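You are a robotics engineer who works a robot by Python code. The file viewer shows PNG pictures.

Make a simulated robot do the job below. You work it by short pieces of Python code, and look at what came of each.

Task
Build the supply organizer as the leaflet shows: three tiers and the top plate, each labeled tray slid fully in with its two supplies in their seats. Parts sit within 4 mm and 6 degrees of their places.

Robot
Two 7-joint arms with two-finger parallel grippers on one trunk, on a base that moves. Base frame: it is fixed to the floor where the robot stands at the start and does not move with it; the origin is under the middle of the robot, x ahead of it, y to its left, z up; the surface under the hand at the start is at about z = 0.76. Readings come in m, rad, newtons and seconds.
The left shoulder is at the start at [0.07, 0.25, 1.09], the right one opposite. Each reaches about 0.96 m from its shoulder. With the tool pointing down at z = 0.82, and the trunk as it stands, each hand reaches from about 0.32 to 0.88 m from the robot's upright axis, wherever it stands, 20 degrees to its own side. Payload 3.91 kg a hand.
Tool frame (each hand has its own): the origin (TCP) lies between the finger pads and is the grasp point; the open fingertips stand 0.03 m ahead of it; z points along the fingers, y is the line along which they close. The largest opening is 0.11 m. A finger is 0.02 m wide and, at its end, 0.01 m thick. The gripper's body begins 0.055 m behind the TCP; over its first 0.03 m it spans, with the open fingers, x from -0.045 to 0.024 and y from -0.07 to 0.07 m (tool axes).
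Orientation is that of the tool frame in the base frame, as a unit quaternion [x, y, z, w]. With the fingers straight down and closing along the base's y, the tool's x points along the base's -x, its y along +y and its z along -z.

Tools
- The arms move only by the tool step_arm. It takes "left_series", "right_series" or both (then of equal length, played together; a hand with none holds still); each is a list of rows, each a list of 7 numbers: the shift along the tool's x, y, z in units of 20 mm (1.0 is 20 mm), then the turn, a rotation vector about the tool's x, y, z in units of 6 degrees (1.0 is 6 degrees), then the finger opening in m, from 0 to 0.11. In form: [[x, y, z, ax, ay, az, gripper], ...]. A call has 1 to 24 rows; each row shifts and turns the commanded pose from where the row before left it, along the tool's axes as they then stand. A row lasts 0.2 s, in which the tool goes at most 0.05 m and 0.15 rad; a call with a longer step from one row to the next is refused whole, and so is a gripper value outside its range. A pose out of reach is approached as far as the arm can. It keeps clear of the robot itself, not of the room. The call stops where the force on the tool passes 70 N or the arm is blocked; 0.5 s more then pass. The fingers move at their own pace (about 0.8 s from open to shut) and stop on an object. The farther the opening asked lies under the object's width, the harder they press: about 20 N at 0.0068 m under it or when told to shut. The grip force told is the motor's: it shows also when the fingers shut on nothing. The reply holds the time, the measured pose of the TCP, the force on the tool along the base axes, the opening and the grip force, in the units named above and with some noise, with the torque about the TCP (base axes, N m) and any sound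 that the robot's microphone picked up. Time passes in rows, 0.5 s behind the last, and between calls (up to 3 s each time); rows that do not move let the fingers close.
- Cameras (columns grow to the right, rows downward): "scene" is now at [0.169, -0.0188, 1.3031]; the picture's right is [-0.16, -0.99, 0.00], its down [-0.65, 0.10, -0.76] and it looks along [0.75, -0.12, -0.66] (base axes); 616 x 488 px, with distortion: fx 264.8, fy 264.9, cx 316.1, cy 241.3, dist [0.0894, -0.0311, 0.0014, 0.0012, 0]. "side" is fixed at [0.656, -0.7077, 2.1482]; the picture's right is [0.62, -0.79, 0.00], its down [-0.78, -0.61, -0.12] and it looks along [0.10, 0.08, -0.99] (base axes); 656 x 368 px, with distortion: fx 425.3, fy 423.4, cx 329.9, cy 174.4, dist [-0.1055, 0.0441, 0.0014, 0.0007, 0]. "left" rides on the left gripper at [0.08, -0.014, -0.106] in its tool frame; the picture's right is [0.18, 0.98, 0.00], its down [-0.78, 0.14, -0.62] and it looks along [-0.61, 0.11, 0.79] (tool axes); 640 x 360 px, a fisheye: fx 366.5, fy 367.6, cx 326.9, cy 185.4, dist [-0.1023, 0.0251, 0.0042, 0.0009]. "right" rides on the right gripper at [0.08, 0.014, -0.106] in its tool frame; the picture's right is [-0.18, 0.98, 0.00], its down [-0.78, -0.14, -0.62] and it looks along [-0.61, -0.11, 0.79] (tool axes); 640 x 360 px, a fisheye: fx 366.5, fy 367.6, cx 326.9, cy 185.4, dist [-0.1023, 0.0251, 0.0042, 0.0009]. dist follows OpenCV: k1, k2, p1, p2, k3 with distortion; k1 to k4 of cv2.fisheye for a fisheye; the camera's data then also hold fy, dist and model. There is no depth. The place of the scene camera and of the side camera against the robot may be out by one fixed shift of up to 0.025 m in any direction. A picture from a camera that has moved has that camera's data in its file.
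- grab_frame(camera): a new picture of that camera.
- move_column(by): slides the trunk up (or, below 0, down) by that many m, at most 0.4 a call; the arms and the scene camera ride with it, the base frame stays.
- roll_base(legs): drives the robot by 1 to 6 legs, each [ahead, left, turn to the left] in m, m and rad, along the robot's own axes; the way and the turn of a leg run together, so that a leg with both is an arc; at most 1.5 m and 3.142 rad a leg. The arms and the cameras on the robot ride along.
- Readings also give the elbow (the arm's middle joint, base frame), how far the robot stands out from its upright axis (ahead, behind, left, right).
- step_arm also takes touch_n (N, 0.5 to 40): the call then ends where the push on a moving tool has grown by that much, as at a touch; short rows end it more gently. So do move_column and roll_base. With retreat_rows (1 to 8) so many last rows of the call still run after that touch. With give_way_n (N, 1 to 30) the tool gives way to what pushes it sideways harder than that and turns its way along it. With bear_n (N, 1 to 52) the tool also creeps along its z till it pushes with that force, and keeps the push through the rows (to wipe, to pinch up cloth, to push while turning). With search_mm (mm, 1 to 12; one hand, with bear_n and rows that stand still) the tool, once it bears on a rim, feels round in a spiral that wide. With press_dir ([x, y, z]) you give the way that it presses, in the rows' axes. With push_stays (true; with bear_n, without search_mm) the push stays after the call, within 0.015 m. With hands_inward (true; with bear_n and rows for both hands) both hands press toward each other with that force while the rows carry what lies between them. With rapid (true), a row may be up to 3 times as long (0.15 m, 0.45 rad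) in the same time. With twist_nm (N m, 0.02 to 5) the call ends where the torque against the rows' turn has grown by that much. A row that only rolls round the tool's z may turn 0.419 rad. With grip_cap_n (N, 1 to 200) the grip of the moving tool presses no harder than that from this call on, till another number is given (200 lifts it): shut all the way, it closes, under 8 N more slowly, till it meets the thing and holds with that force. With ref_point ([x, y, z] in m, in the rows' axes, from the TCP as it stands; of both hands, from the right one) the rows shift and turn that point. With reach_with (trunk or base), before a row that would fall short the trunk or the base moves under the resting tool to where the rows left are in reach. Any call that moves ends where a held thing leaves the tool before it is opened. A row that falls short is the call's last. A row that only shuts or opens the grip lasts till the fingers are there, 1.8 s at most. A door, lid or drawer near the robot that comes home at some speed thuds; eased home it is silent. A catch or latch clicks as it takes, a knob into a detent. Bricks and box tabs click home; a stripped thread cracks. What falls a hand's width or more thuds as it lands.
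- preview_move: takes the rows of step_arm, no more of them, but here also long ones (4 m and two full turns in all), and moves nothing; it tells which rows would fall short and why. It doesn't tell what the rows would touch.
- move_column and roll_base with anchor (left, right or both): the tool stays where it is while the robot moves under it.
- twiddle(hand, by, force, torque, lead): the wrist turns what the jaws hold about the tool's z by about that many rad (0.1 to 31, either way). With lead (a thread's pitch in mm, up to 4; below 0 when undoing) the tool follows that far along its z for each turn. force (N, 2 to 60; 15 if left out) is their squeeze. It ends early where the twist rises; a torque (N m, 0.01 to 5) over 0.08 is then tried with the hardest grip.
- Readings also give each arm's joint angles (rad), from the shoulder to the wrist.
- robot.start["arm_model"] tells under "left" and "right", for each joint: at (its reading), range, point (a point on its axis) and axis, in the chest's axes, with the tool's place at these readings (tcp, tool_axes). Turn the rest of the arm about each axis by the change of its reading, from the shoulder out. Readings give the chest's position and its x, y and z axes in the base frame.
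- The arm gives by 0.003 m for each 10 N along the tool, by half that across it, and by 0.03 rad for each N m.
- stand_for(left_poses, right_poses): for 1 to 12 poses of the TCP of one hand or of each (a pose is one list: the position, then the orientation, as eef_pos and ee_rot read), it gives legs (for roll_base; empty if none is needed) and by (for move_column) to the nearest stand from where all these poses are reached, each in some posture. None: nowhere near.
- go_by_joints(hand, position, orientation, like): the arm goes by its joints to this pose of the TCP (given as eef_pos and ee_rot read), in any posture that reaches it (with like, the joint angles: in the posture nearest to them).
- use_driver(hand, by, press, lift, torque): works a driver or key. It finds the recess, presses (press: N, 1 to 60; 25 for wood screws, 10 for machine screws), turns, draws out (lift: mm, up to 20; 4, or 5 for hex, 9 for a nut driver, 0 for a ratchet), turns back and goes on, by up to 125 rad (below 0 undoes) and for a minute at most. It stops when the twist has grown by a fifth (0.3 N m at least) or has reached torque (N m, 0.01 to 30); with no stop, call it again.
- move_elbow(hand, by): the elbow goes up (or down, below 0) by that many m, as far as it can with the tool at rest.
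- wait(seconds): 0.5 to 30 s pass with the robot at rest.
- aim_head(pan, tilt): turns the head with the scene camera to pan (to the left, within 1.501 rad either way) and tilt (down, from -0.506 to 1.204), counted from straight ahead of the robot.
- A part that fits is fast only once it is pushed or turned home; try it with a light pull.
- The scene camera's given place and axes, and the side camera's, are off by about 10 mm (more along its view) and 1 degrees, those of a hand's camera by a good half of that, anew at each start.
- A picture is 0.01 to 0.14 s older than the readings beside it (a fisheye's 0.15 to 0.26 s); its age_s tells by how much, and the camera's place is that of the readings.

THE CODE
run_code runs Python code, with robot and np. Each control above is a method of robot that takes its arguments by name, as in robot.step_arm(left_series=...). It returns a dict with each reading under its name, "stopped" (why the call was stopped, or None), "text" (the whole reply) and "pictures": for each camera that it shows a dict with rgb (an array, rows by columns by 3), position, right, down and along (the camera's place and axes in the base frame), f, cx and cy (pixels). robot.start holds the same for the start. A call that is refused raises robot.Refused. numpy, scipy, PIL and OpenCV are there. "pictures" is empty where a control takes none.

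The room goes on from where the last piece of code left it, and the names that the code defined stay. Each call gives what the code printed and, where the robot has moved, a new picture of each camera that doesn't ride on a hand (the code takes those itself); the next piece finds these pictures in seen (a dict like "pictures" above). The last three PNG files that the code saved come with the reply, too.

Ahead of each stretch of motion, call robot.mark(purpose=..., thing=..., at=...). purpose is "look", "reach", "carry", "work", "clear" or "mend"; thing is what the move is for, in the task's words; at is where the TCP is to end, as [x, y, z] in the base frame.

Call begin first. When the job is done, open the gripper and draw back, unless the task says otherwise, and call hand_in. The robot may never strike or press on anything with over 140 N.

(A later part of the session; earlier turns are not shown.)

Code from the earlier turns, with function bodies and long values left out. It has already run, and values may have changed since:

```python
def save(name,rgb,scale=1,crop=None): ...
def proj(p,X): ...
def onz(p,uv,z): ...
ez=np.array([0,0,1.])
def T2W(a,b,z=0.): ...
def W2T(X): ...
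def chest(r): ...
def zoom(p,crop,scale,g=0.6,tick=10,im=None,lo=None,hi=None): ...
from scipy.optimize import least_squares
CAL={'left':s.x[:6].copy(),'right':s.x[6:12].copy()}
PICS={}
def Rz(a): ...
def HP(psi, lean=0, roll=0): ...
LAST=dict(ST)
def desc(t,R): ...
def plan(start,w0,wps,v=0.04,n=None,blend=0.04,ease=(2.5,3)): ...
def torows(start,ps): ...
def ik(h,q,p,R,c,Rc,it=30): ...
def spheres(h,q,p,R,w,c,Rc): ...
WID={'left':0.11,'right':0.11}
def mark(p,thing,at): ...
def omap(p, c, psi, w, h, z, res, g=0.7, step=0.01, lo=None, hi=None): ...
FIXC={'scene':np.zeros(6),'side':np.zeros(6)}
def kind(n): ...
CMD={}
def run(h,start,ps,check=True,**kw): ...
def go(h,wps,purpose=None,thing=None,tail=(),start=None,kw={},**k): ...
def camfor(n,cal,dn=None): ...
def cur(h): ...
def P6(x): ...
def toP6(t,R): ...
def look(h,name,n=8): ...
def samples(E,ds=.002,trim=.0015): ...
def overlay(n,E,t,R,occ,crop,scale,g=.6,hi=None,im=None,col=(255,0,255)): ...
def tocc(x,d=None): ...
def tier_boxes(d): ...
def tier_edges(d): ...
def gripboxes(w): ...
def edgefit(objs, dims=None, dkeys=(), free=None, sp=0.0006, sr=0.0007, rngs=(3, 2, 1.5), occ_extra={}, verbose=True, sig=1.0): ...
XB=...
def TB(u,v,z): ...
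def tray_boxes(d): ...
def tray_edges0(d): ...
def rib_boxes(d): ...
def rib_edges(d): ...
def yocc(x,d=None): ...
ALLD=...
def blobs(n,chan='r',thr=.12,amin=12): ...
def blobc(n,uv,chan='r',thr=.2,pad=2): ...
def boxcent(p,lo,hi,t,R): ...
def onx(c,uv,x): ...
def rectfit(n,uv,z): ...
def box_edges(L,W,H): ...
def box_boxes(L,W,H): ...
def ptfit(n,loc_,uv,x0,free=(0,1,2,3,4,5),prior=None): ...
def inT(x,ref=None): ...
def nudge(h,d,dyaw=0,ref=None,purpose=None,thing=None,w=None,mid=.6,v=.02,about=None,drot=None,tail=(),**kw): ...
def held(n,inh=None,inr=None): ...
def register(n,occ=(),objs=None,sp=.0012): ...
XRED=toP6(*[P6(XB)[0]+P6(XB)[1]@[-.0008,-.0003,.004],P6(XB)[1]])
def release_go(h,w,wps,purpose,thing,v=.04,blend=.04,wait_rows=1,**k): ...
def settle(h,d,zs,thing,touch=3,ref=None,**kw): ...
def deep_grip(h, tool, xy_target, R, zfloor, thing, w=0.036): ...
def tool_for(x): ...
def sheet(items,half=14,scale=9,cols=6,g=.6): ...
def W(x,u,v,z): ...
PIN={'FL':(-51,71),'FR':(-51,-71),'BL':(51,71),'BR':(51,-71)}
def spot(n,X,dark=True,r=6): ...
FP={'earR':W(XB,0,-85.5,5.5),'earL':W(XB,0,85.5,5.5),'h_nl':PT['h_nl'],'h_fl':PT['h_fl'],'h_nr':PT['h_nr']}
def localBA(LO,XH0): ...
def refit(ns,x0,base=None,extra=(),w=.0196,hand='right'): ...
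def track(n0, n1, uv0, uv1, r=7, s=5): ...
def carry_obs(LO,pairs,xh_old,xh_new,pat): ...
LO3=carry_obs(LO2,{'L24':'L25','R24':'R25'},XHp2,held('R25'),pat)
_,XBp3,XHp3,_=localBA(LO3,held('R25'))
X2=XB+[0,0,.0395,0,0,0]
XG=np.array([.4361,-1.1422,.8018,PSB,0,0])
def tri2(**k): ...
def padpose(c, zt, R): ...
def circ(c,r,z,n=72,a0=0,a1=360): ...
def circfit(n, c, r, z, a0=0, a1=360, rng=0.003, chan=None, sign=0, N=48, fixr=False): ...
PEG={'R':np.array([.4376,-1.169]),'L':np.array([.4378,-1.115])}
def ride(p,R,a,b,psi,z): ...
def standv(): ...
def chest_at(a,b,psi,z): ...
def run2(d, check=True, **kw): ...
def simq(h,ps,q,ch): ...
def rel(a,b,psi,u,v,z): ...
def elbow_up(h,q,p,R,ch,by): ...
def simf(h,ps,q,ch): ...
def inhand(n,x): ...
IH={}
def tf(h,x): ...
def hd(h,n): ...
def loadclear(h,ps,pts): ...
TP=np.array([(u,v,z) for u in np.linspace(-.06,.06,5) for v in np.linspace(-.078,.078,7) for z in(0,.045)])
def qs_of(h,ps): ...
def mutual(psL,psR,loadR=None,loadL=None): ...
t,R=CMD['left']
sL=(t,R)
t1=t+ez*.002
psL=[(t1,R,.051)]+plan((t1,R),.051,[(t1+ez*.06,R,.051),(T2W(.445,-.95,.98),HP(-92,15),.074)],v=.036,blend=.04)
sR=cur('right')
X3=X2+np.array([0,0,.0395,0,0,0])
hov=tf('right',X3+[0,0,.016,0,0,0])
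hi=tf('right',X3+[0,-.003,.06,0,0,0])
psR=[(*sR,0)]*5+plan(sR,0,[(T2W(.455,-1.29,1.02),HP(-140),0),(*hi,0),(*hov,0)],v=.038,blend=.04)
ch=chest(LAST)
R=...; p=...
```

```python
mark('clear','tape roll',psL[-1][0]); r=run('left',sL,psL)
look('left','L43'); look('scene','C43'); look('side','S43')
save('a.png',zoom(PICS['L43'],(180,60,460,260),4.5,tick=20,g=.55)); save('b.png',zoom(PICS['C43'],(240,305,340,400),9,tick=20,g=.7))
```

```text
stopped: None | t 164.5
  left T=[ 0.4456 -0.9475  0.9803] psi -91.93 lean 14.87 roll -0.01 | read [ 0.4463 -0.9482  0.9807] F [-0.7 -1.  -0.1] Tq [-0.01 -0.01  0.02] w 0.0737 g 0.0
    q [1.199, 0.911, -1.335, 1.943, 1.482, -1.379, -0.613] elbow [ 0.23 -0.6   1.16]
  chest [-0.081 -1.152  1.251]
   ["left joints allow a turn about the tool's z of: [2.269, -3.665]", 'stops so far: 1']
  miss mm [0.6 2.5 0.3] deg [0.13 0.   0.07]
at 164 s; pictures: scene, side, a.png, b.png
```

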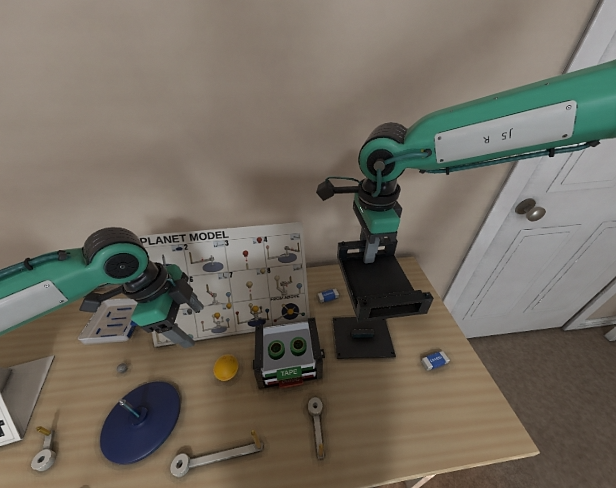

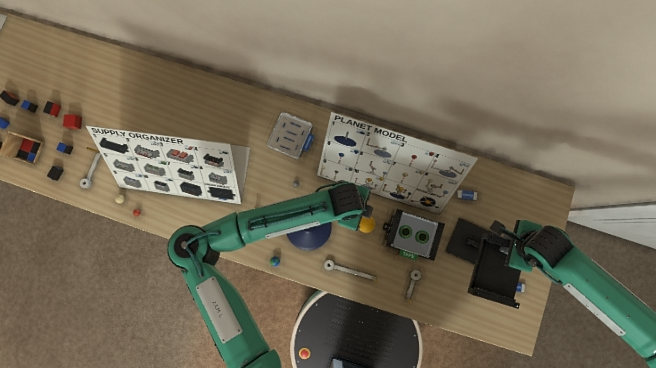

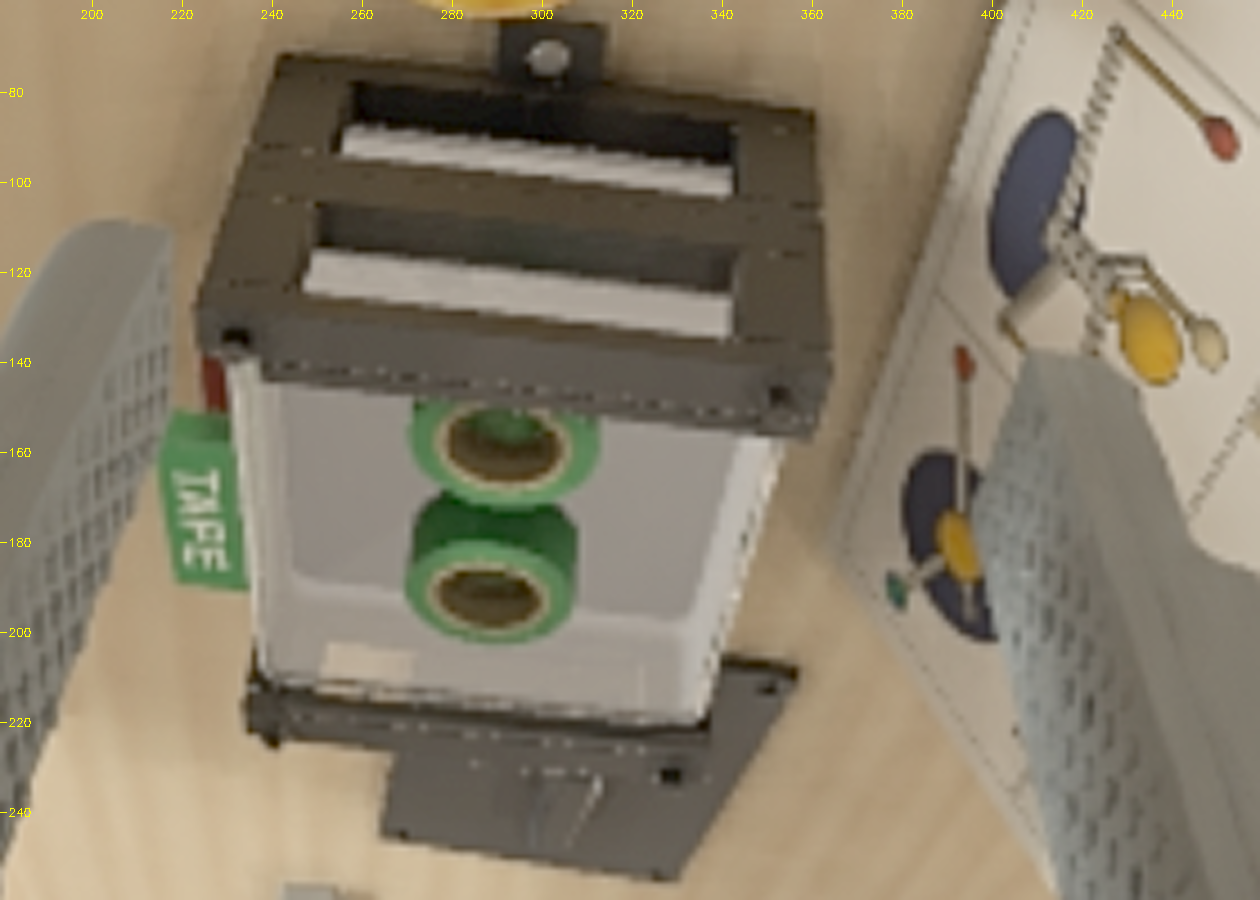

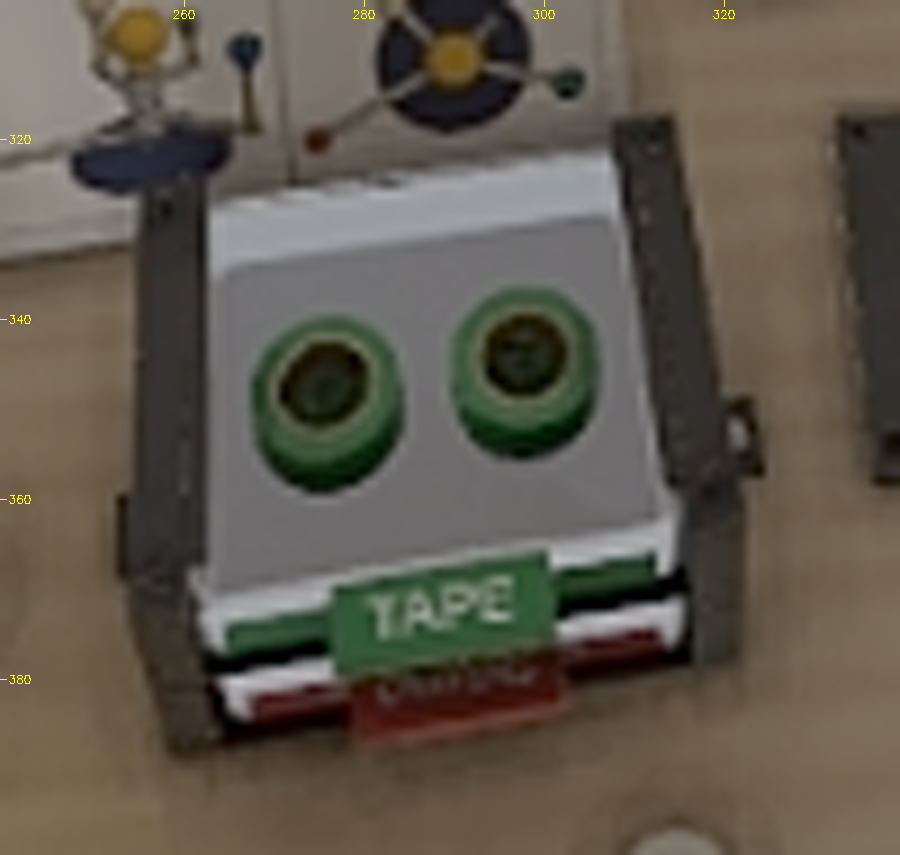

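```python
register('L43',[yocc(XG),yocc(XRED)],[XB,X2])
print('rolls',circfit('L43',PEG['L'],.0124,.8235,150,390,chan=(1,1,1),rng=.003),circfit('L43',PEG['R'],.0124,.8235,chan=(1,1,1),rng=.003))
sR=cur('right'); hov=tf('right',X3+[0,0,.018,0,0,0]); hi=tf('right',X3+[0,-.003,.062,0,0,0])
r=go('right',[(T2W(.455,-1.29,1.02),HP(-140),0),(*hi,0),(*hov,0)],'carry','tier',start=sR,v=.038,blend=.04)
look('right','R44'); look('left','L44'); look('scene','C44')
save('a.png',zoom(PICS['L44'],(180,60,460,260),4.5,tick=20,g=.55)); save('b.png',zoom(PICS['R44'],(0,0,440,300),3,tick=20,g=.5))
```

```text
{}
pose [ 0.4365 -1.142   0.7583 -0.257   0.      0.    ] +- [0.]
pose [ 0.4365 -1.142   0.7978 -0.257   0.      0.    ] +- [0.]
   0 L43 160 rms 0.73 [-0.1 -6.2  4.7]
   1 L43 260 rms 0.53 [-0.1 -6.2  4.7]
rolls (array([ 0.4369, -1.1164]), np.float64(0.012), 0.17) (array([ 0.4366, -1.1701]), np.float64(0.0116), 0.27)
stopped: None | t 168.4
  right T=[ 0.4362 -1.2113  0.8909] psi -179.98 lean -0.08 roll 0.39 | read [ 0.4366 -1.2109  0.89  ] F [ 0.2  0.2 -0.5] Tq [-0.09  0.01  0.  ] w 0.0195 g 20.0
    q [1.716, 0.297, -2.218, 1.777, -1.555, 0.958, 1.429] elbow [ 0.37 -1.51  1.3 ]
  chest [-0.082 -1.152  1.253]
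   ["right joints allow a turn about the tool's z of: [1.571, -4.363]", 'stops so far: 1']
  miss mm [-0.3 -1.3  0.5] deg [-0.01 -0.16  0.33]
at 168 s; pictures: scene, side, a.png, b.png
```

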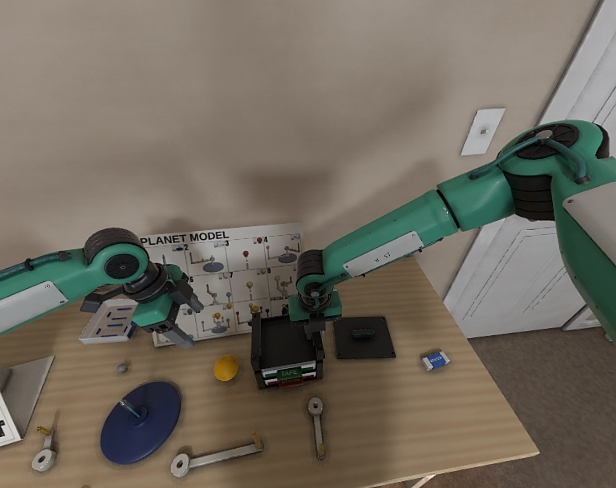

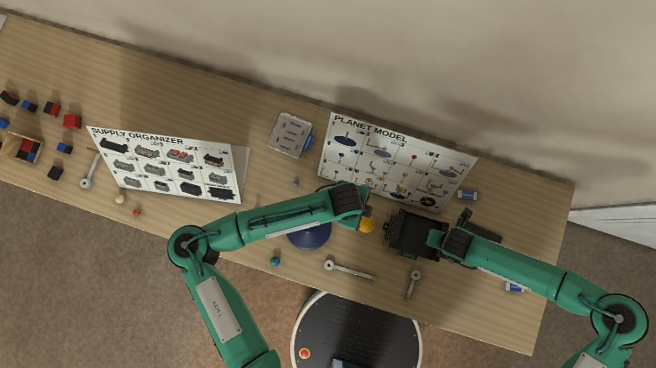

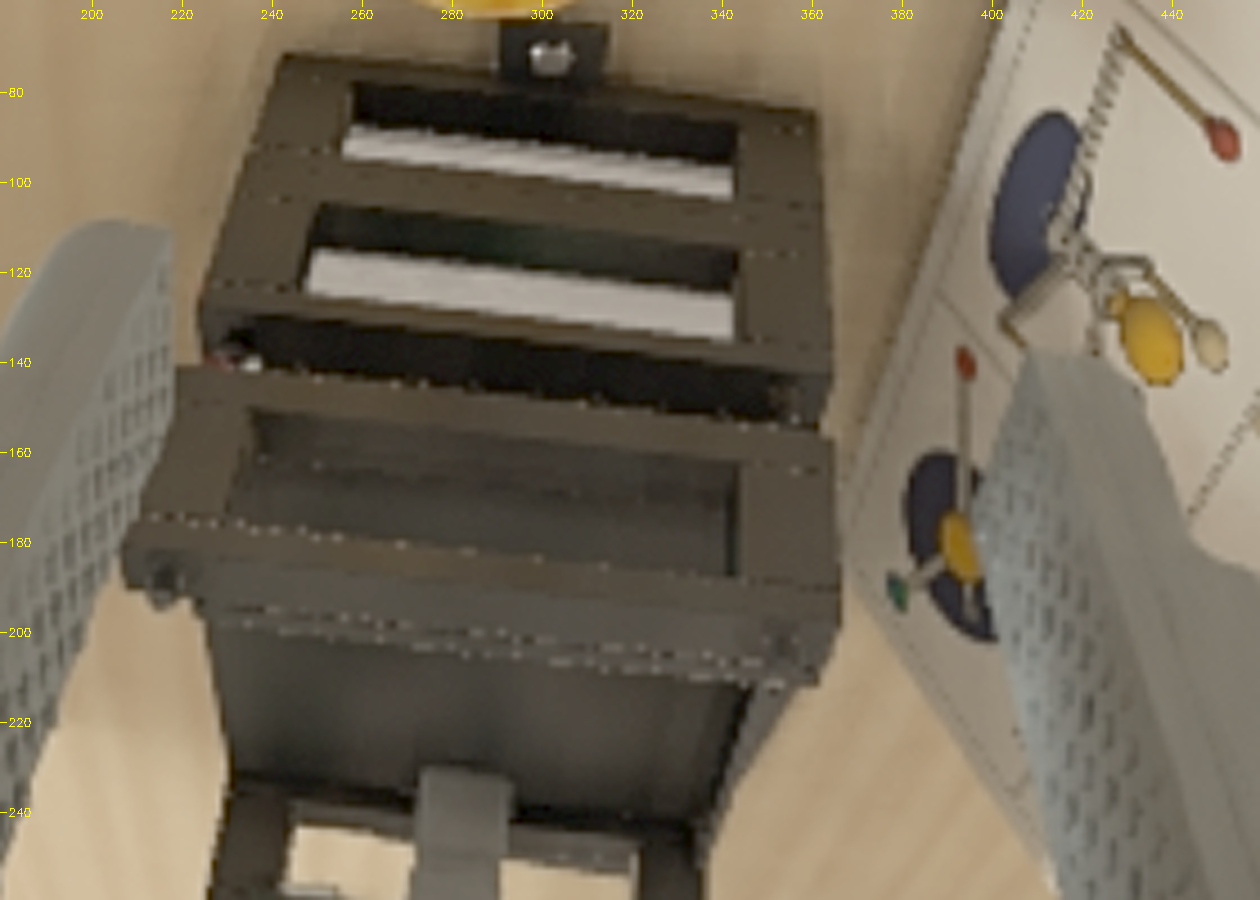

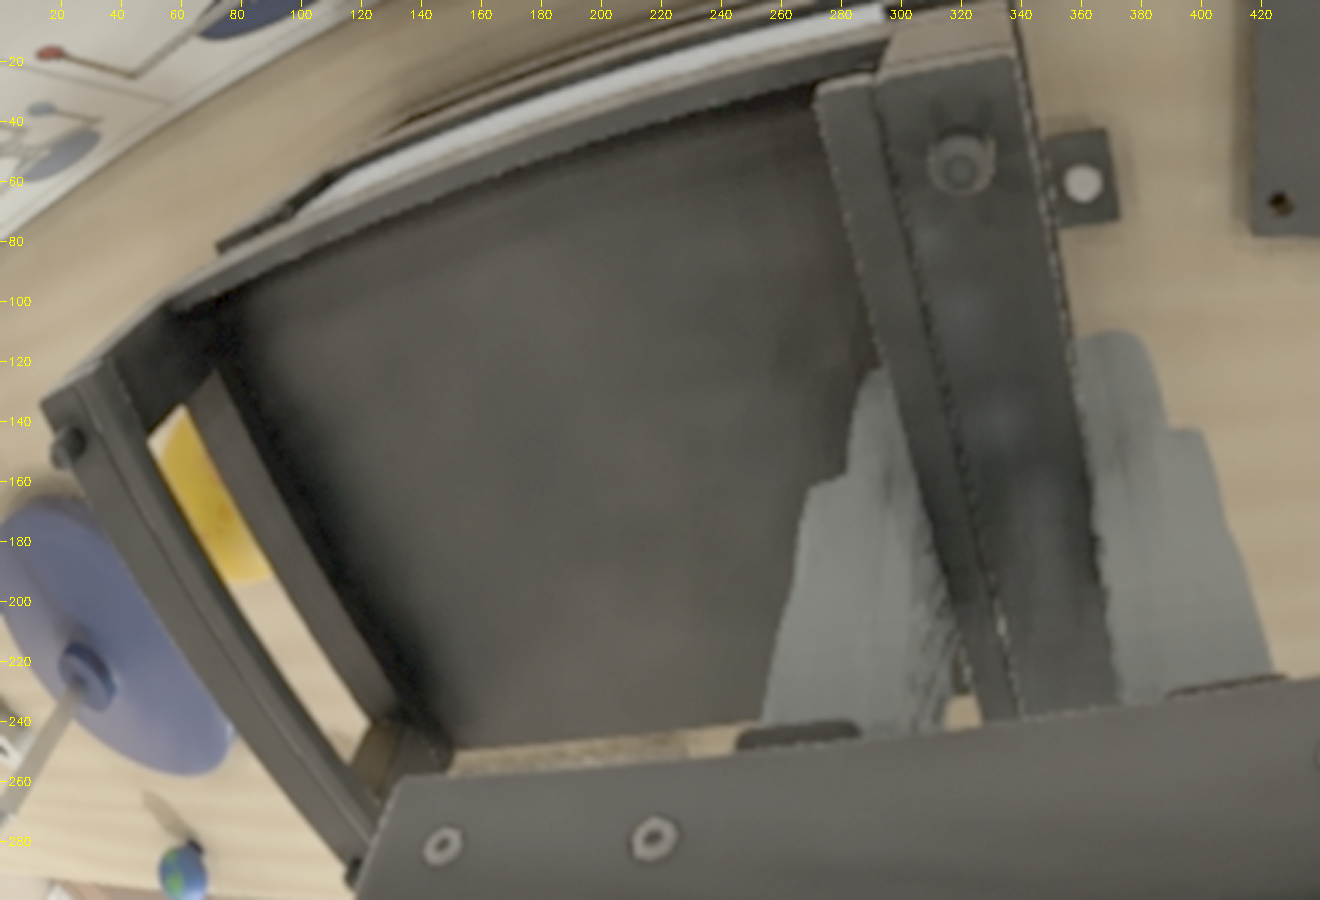

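```python
print({k:np.round(W2T(v),4).tolist() for k,v in FP.items()}); print([(o[0],o[1],np.round(o[2],1).tolist()) for o in LO3]); print(XBp3,XHp3,PIN)
save('a.png',np.vstack([zoom(PICS[k],(0,0,500,180),2.6,tick=20,g=.5) for k in('R25','R44')]))
```

```text
{'earR': [0.4361, -1.2275, 0.7638], 'earL': [0.4369, -1.0565, 0.7638], 'h_nl': [0.4254, -1.2739, 0.7661], 'h_fl': [0.5268, -1.2849, 0.7656], 'h_nr': [0.4082, -1.4144, 0.7649]}
[('pFL', 'L14', [451.9, 29.3]), ('pBR', 'L14', [116.4, 190.8]), ('pFL', 'L15', [483.0, 65.6]), ('pFR', 'L15', [55.8, 23.2]), ('pBR', 'L15', [99.4, 234.6]), ('pFL', 'L16', [492.4, 74.4]), ('pFR', 'L16', [39.7, 30.3]), ('pBR', 'L16', [92.2, 246.3]), ('pFL', 'L21', [150.8, 27.6]), ('pBR', 'R18', [424.8, 6.8]), ('pBR', 'R19', [434.2, 29.0]), ('pBR', 'R20', [448.3, 32.8]), ('pBL', 'R20', [83.9, 119.1]), ('pBL', 'R19', [90.4, 112.0]), ('pBL', 'R18', [123.8, 75.6]), ('earR', 'R9', [474.4, 148.6]), ('earR', 'R12', [471.7, 149.2]), ('earR', 'R23', [367.0, 80.5]), ('h_nl', 'L11', [80.4, 200.5]), ('h_nl', 'R9', [432.5, 138.4]), ('h_nl', 'R18', [508.7, 88.6]), ('h_nl', 'R19', [523.3, 113.8]), ('h_nl', 'R20', [534.0, 120.5]), ('h_nl', 'R23', [443.0, 88.4]), ('h_nr', 'R9', [270.6, 121.5]), ('h_nr', 'R23', [604.8, 97.7]), ('earL', 'L21', [186.3, 71.0]), ('earL', 'L23', [186.0, 70.6]), ('earL', 'R5', [411.3, 178.4]), ('h_nl', 'L14', [56.6, 54.6]), ('h_nl', 'L15', [31.9, 80.0]), ('h_nl', 'L16', [22.1, 86.3]), ('h_nl', 'L21', [18.0, 62.4]), ('h_fl', 'L14', [70.7, 184.3]), ('h_fl', 'L15', [56.9, 213.7]), ('h_fl', 'L16', [51.1, 221.4]), ('h_fl', 'L21', [28.6, 139.7]), ('earR', 'R24', [364.1, 87.7]), ('h_nl', 'R24', [444.0, 96.1]), ('h_nr', 'R24', [607.5, 103.8]), ('earL', 'L24', [185.3, 70.5]), ('qFL', 'L25', [122.6, 45.4]), ('qBL', 'L25', [135.6, 177.2]), ('qBR',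 'L25', [19.5, 155.0]), ('qBL', 'R25', [18.6, 153.4]), ('qBR', 'R25', [320.2, 57.3]), ('earR', 'R25', [367.5, 93.7]), ('h_nl', 'R25', [448.8, 101.4]), ('h_nr', 'R25', [613.4, 109.0]), ('earL', 'L25', [184.8, 70.4])]
[ 0.4359 -1.1426  0.7583 -0.2041  0.      0.    ] [ 0.4362 -1.1412  0.7985 -0.4497  0.1282  0.4521] {'FL': (-51, 71), 'FR': (-51, -71), 'BL': (51, 71), 'BR': (51, -71)}
at 168 s; pictures: a.png
```

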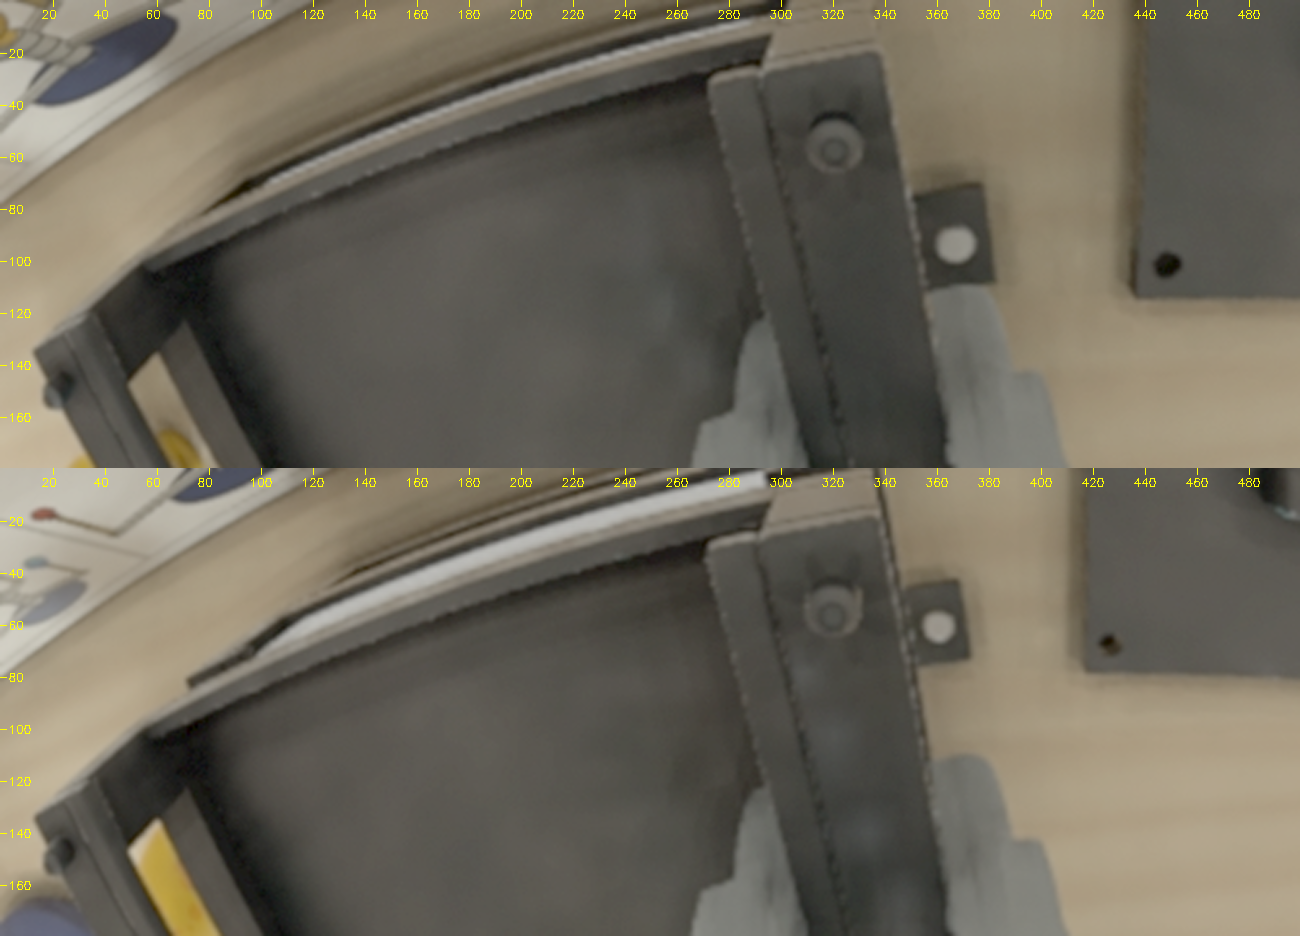

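```python
FPx=FPn3 if 'FPn3' in globals() else FP
im,meta,conv=sheet([(k,'R44',FP[k]) for k in('earR','h_nl','h_nr')]+[('earL','L44',FP['earL'])]+[(k,'R25',FP[k]) for k in('earR','h_nl','h_nr')],cols=4,scale=11); save('a.png',im)
def darkspot(n,uv,r=6,bright=False):
    g=PICS[n]['rgb'].astype(float).mean(2); x,y=np.round(uv).astype(int)
    for _ in range(2):
        s=g[y-r:y+r+1,x-r:x+r+1]; bg=np.median(np.r_[s[0],s[-1],s[:,0],s[:,-1]]); w=(s-bg) if bright else (bg-s); w=np.clip(w-w.max()*.3,0,w.max()*.4)
        yy,xx=np.mgrid[y-r:y+r+1,x-r:x+r+1]; c=np.array([(w*xx).sum(),(w*yy).sum()])/w.sum(); x,y=np.round(c).astype(int)
    return c
def camreg(n,obs,sp=.003,sr=.001,base=None):
    cal={**CAL,**FIXC}
    def f(dn):
        c=camfor(n,cal,dn); return np.concatenate([(proj(c,X)[0]-uv)/.5 for X,uv in obs]+[dn[:3]/sp,dn[3:]/sr])
    s=least_squares(f,np.zeros(6),x_scale=.001); PICS[n]=camfor(n,cal,s.x); print(n,'shift',np.round(W2T(s.x[:3])*1000,1),'rot',np.round(np.degrees(s.x[3:]),2),'res',np.round(s.fun[:2*len(obs)]*.5,1)); return s.x
for n in('R25','R44'):
    obs=[(FP[k],darkspot(n,proj(PICS[n],FP[k])[0],r=9 if k=='earR' else 6,bright=k=='earR')) for k in('earR','h_nl','h_nr')]; print([np.round(o[1],1) for o in obs])
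    camreg(n,obs,sr=.0015); print(desc(*PICS[n]['tool']))
    x=hd('right',n)
    d,xs,dn=edgefit([dict(x=x.copy(),free=[0,1,2,3,4,5],prior=np.array([.003,.003,.003,3,3,3]),pics=[n],E=tier_edges,B=tier_boxes)],ALLD,sp=1e-5,sr=1e-5,rngs=(3,2,1.5)); print(x,xs[0],desc(*PICS[n]['tool']))
```

```text
[array([367.4,  93.6]), array([448.5, 101.6]), array([613.6, 108.8])]
R25 shift [1.4 1.3 0.7] rot [ 0.01  0.   -0.04] res [-0.8 -0.2  1.1  0.1 -0.6  0.2]
T=[ 0.4375 -1.2097  0.8352] psi 179.89 lean 0.34 roll 0.51
{}
pose [ 0.4364 -1.1434  0.7994  0.5304  0.3694  0.1022] +- [0.0001 0.0001 0.0002 0.0711 0.1516 0.1747]
   0 R25 354 rms 0.52 [0. 0. 0.]
[ 0.4371 -1.1418  0.7999 -0.0585  0.2562 -0.1383] [ 0.4364 -1.1434  0.7994  0.5304  0.3694  0.1022] T=[ 0.4361 -1.211   0.8345] psi 179.93 lean 0.34 roll 0.53
[array([360.6,  60.7]), array([426.4,  67.3]), array([576.9,  78.4])]
R44 shift [0.3 2.9 1. ] rot [ 0.02  0.01 -0.  ] res [-0.8 -0.2  1.   0.3 -0.4 -0.1]
T=[ 0.4365 -1.2084  0.8919] psi -179.98 lean -0.08 roll 0.37
{}
pose [ 0.4362 -1.1405  0.8575  0.2222 -0.3688 -0.1833] +- [0.0002 0.0009 0.0012 0.1533 0.2333 0.8946]
   0 R44 226 rms 0.46 [-0.  0. -0.]
[ 0.4362 -1.1404  0.8568  0.0699 -0.1656  0.0092] [ 0.4362 -1.1405  0.8575  0.2222 -0.3688 -0.1833] T=[ 0.4362 -1.2113  0.8909] psi -179.98 lean -0.08 roll 0.39
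at 168 s; pictures: a.png
```

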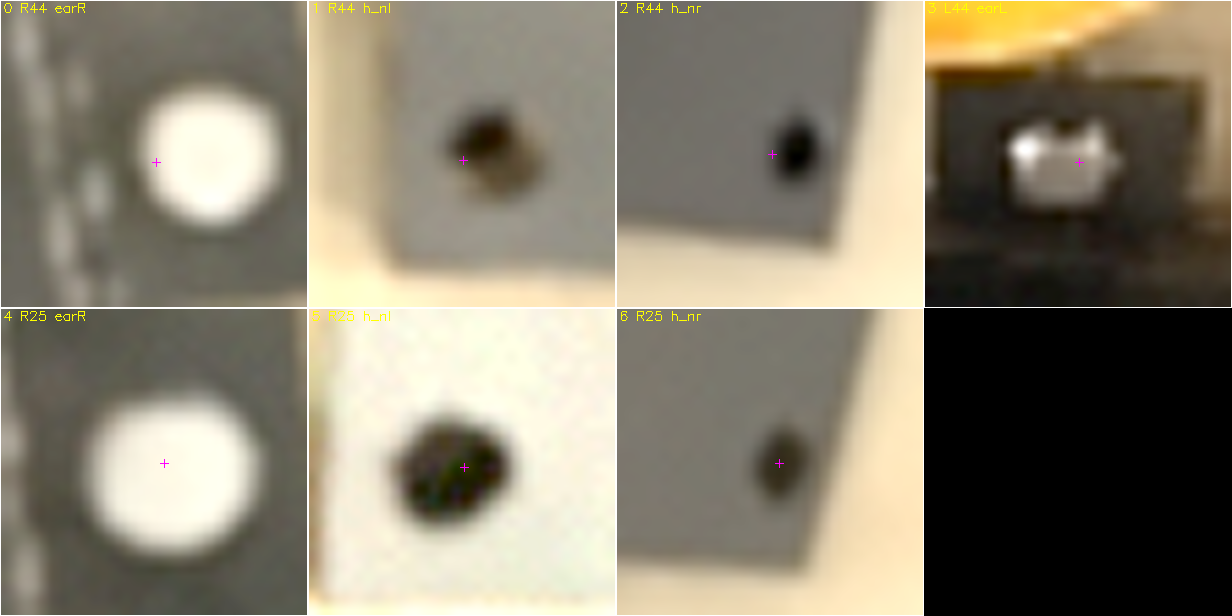

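```python
p=PICS['L44']
crops=[(200,110,250,195),(335,120,385,205)]
save('a.png',np.hstack([zoom(p,c,11,g=.45,tick=5) for c in crops]))
xh=np.array([.4356,-1.1406,.8547,-.1,-.17,0])
d,xs,dn=edgefit([dict(x=XB.copy(),free=[0],prior=np.full(6,1e-5),pics=['L44'],E=tier_edges,B=tier_boxes),dict(x=X2.copy(),free=[0],prior=np.full(6,1e-5),pics=['L44'],E=tier_edges,B=tier_boxes),
   dict(x=xh.copy(),free=[0,1,2,3],prior=np.array([.003,.003,.001,1,.3,.3]),pics=['L44'],E=tier_edges,B=tier_boxes)],ALLD,sp=.001,rngs=(2.5,2,1.5),occ_extra={'L44':[yocc(XG),yocc(XRED)]})
occ=[tocc(XB),tocc(X2),tocc(xs[2])]; crop=(195,60,385,260)
im=overlay('L44',tier_edges(ALLD),*P6(X2),occ,crop,5,g=.5); im=overlay('L44',tier_edges(ALLD),*P6(XB),occ,crop,5,im=im,col=(0,255,255)); im=overlay('L44',tier_edges(ALLD),*P6(xs[2]),occ,crop,5,im=im,col=(255,0,0)); save('b.png',im)
```

```text
{}
pose [ 0.4365 -1.142   0.7583 -0.257   0.      0.    ] +- [0.]
pose [ 0.4365 -1.142   0.7978 -0.257   0.      0.    ] +- [0.]
pose [ 0.4358 -1.139   0.8546  0.1922 -0.17    0.    ] +- [0.0002 0.0007 0.0006 0.1101]
   0 L44 165 rms 0.44 [ 1.5 -0.3 -4. ]
   1 L44 196 rms 0.38 [ 1.5 -0.3 -4. ]
   2 L44 370 rms 0.42 [ 1.5 -0.3 -4. ]
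at 168 s; pictures: a.png, b.png
```

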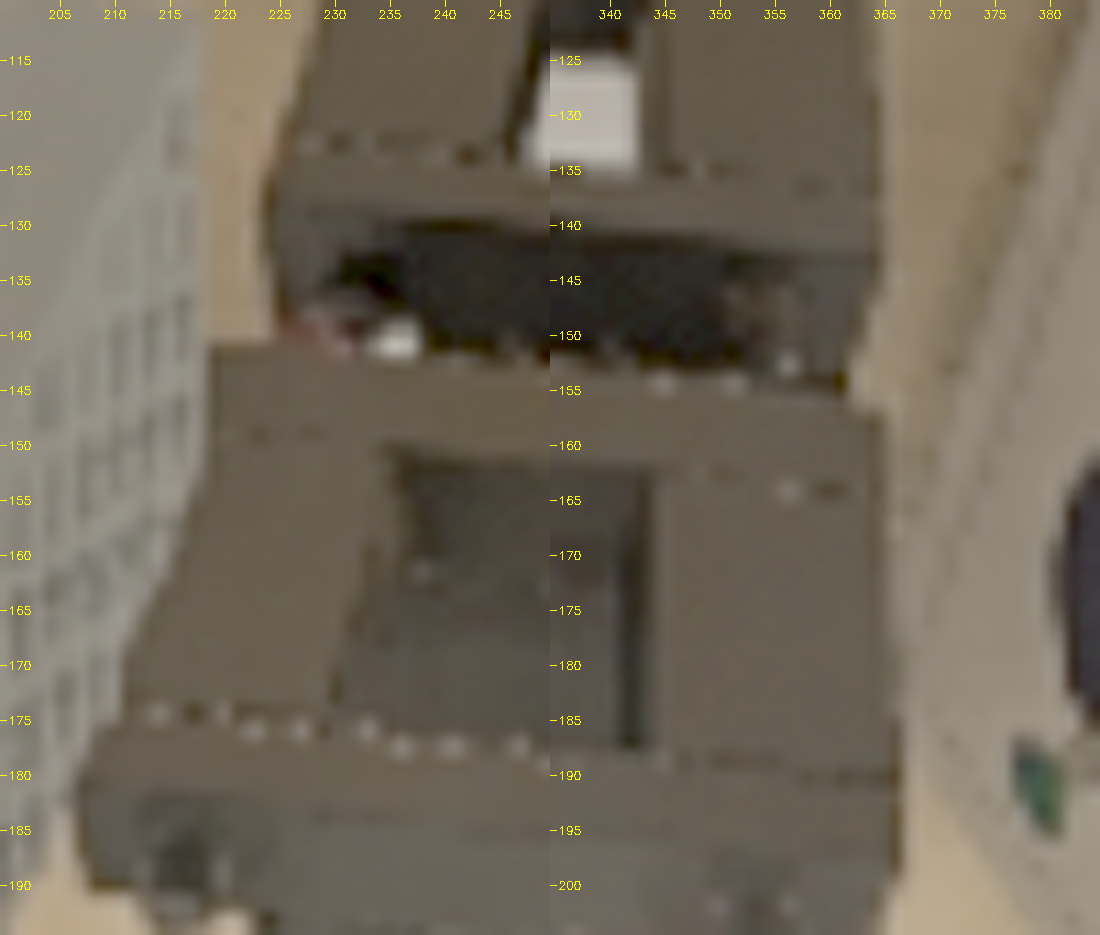

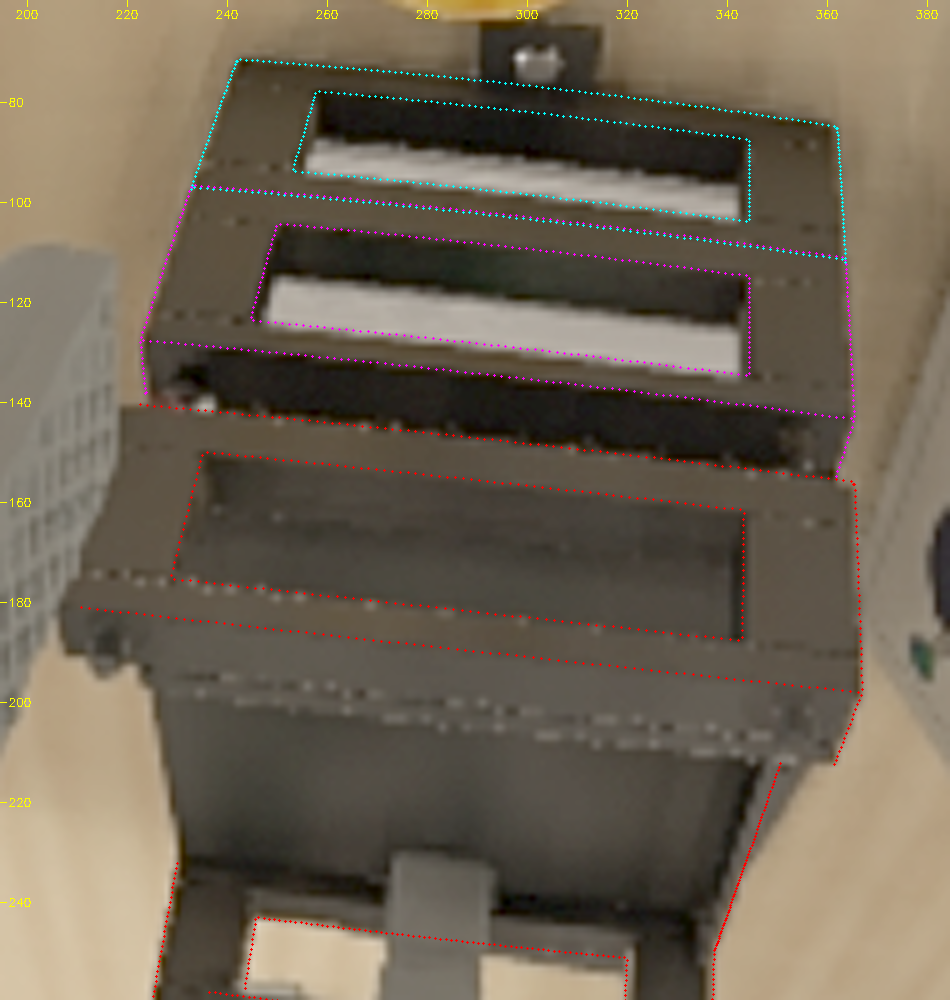

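```python
def settle2(h,d,dyaw,about,zs,thing,touch=12,**kw):
    t,R=CMD.get(h) or cur(h); Rr=P6(XB)[1]; Q=Rz(np.radians(dyaw)); off=Q@(t-about)-(t-about)
    ps=[(t+off+Rr@np.array([d[0],d[1],z])/1000,Q@R,WID[h]) for z in zs]
    mark('carry',thing,ps[-1][0]); return run(h,(t,R),ps,touch_n=touch,**kw)
r=settle2('right',(.8,-1.7),-.3,P6(X3)[0],[-3,-6.5,-9.5,-12,-14.5,-16.5,-18,-19.5,-21],'tier')
look('right','R45'); look('left','L45')
obs=[(FP[k],darkspot('R45',proj(PICS['R45'],FP[k]+T2W(0,-.003,0))[0],r=9 if k=='earR' else 6,bright=k=='earR')) for k in('earR','h_nl','h_nr')]
camreg('R45',obs,sr=.0015); print(desc(*PICS['R45']['tool']),hd('right','R45'))
save('a.png',zoom(PICS['L45'],(180,60,460,260),4.5,tick=20,g=.5)); save('b.png',zoom(PICS['R45'],(0,0,500,300),2.6,tick=20,g=.5))
```

```text
stopped: None | t 170.4
  right T=[ 0.4359 -1.2104  0.8755] psi 179.73 lean 0.01 roll 0.25 | read [ 0.4361 -1.2102  0.8745] F [-3.2 -1.5 10.5] Tq [-0.14  0.08  0.09] w 0.0195 g 20.4
    q [1.684, 0.291, -2.227, 1.752, -1.573, 0.944, 1.429] elbow [ 0.37 -1.5   1.29]
  chest [-0.084 -1.152  1.252]
   ["right joints allow a turn about the tool's z of: [1.571, -4.363]", 'stops so far: 1']
  miss mm [-1.1  1.2  6.1] deg [ 0.12 -0.08  0.34]
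R45 shift [ 1.5 -0.1  0.3] rot [ 0.01  0.   -0.03] res [-0.8 -0.1  1.1 -0.2 -0.5  0.3]
T=[ 0.4374 -1.2105  0.8758] psi 179.70 lean 0.01 roll 0.24 [ 0.4374 -1.1425  0.8408 -0.2531 -0.079   0.1331]
at 170 s; pictures: scene, side, a.png, b.png
```

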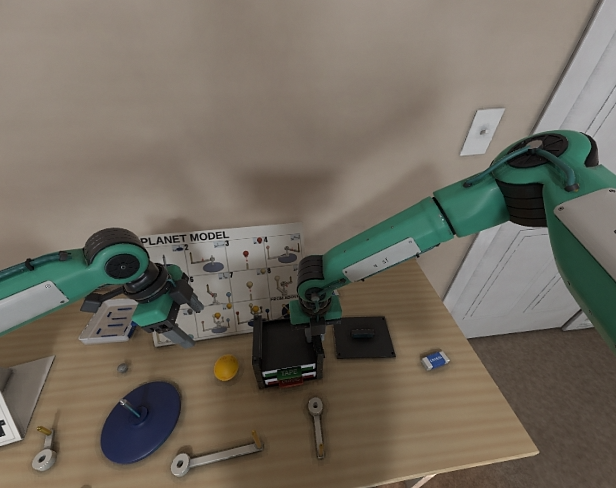

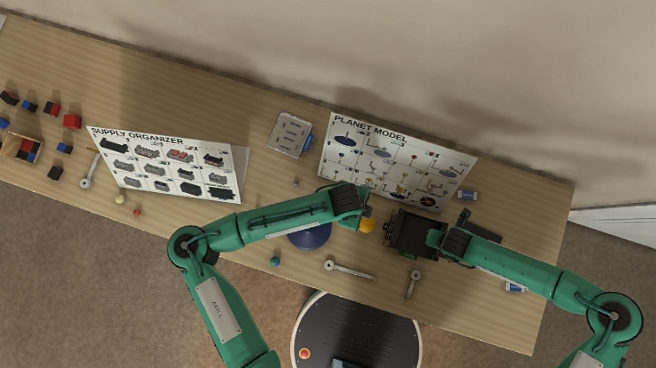

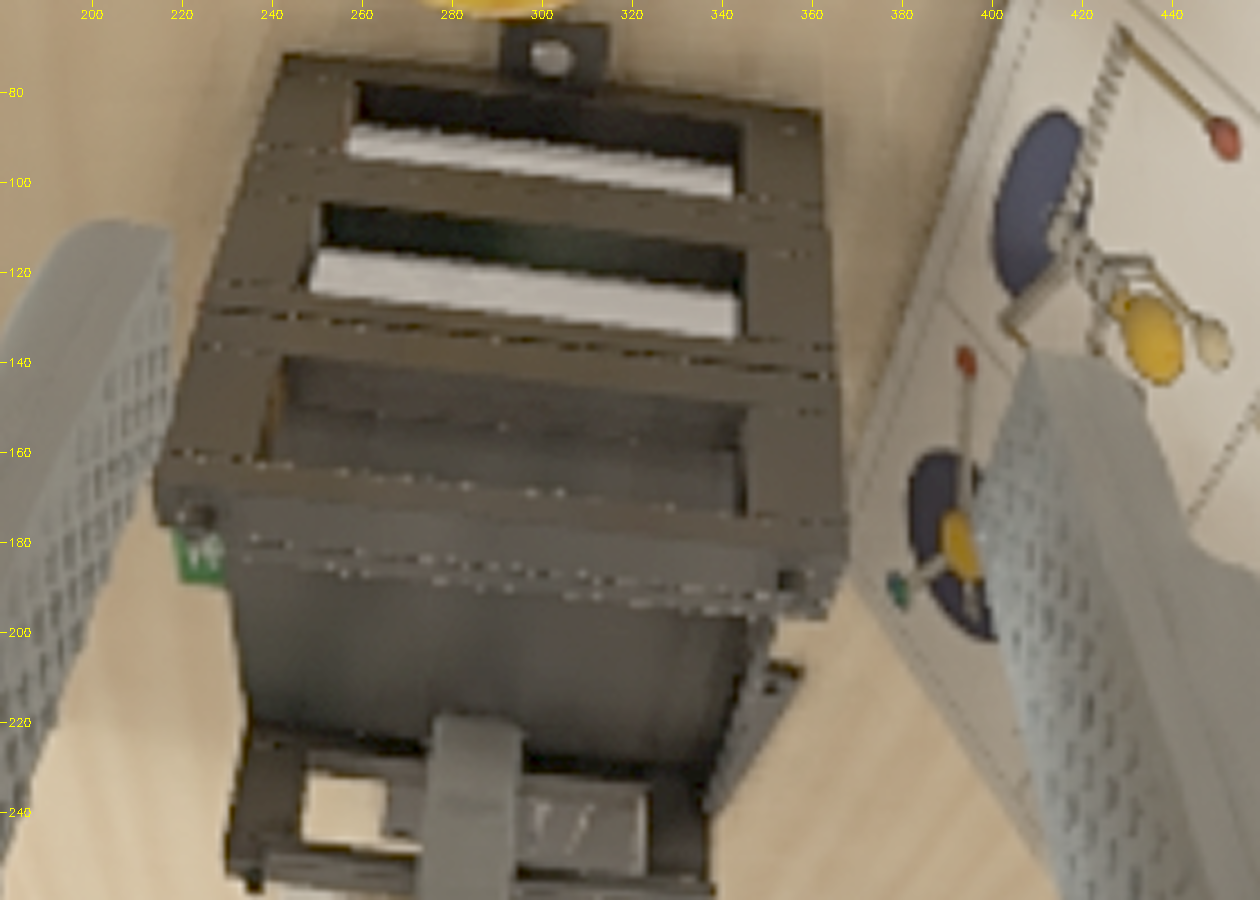

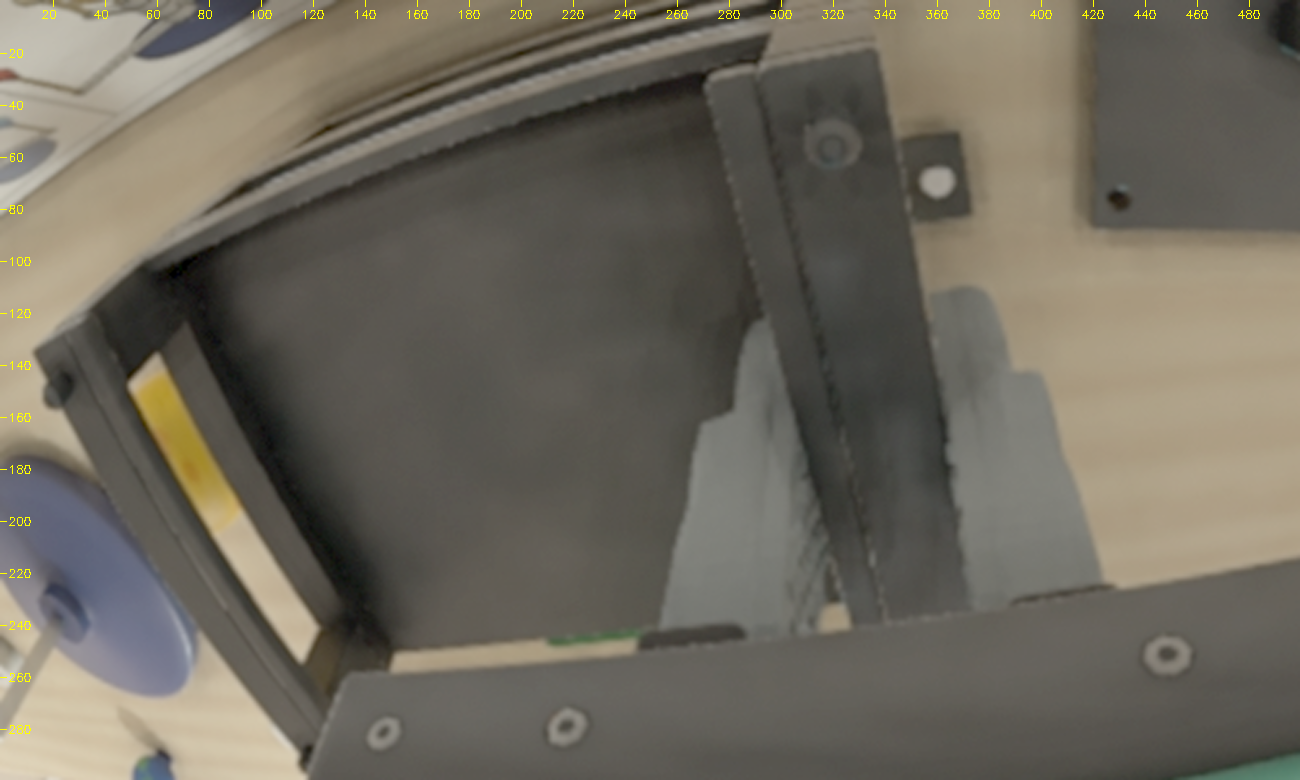

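```python
XBL=np.array([.623,-.669,.7585,84,0,0])
d,xs,dn=edgefit([dict(x=XBL.copy(),free=[0,1,3],prior=np.array([.01,.01,.002,3,.5,.5]),pics=['L35','S43','L39'],E=tray_edges0,B=tray_boxes)],ALLD,sp=.0015,rngs=(4,2,1.5),occ_extra={})
XBL=xs[0]
save('a.png',np.hstack([omap(PICS[n],XBL[:2],XBL[3],.17,.19,.789,.0004) for n in('L35','S43','R39')]))
save('b.png',np.vstack([np.hstack([omap(PICS[n],c,105,.07,.1,.772,.0002) for n in ns]) for c,ns in(((.375,-1.514),('R35','S43','R12')),((.616,-1.281),('R35','S43','R26')))]))
```

```text
{}
pose [ 0.6278 -0.6665  0.7585 84.7042  0.      0.    ] +- [0.0016 0.0014 0.2341]
   0 L35 150 rms 0.24 [-1.7 -0.4 -0.2]
   0 S43 265 rms 0.53 [ 1.7 -0.8 -0.3]
   0 L39 185 rms 0.40 [0.4 1.4 0.8]
at 170 s; pictures: a.png, b.png
```

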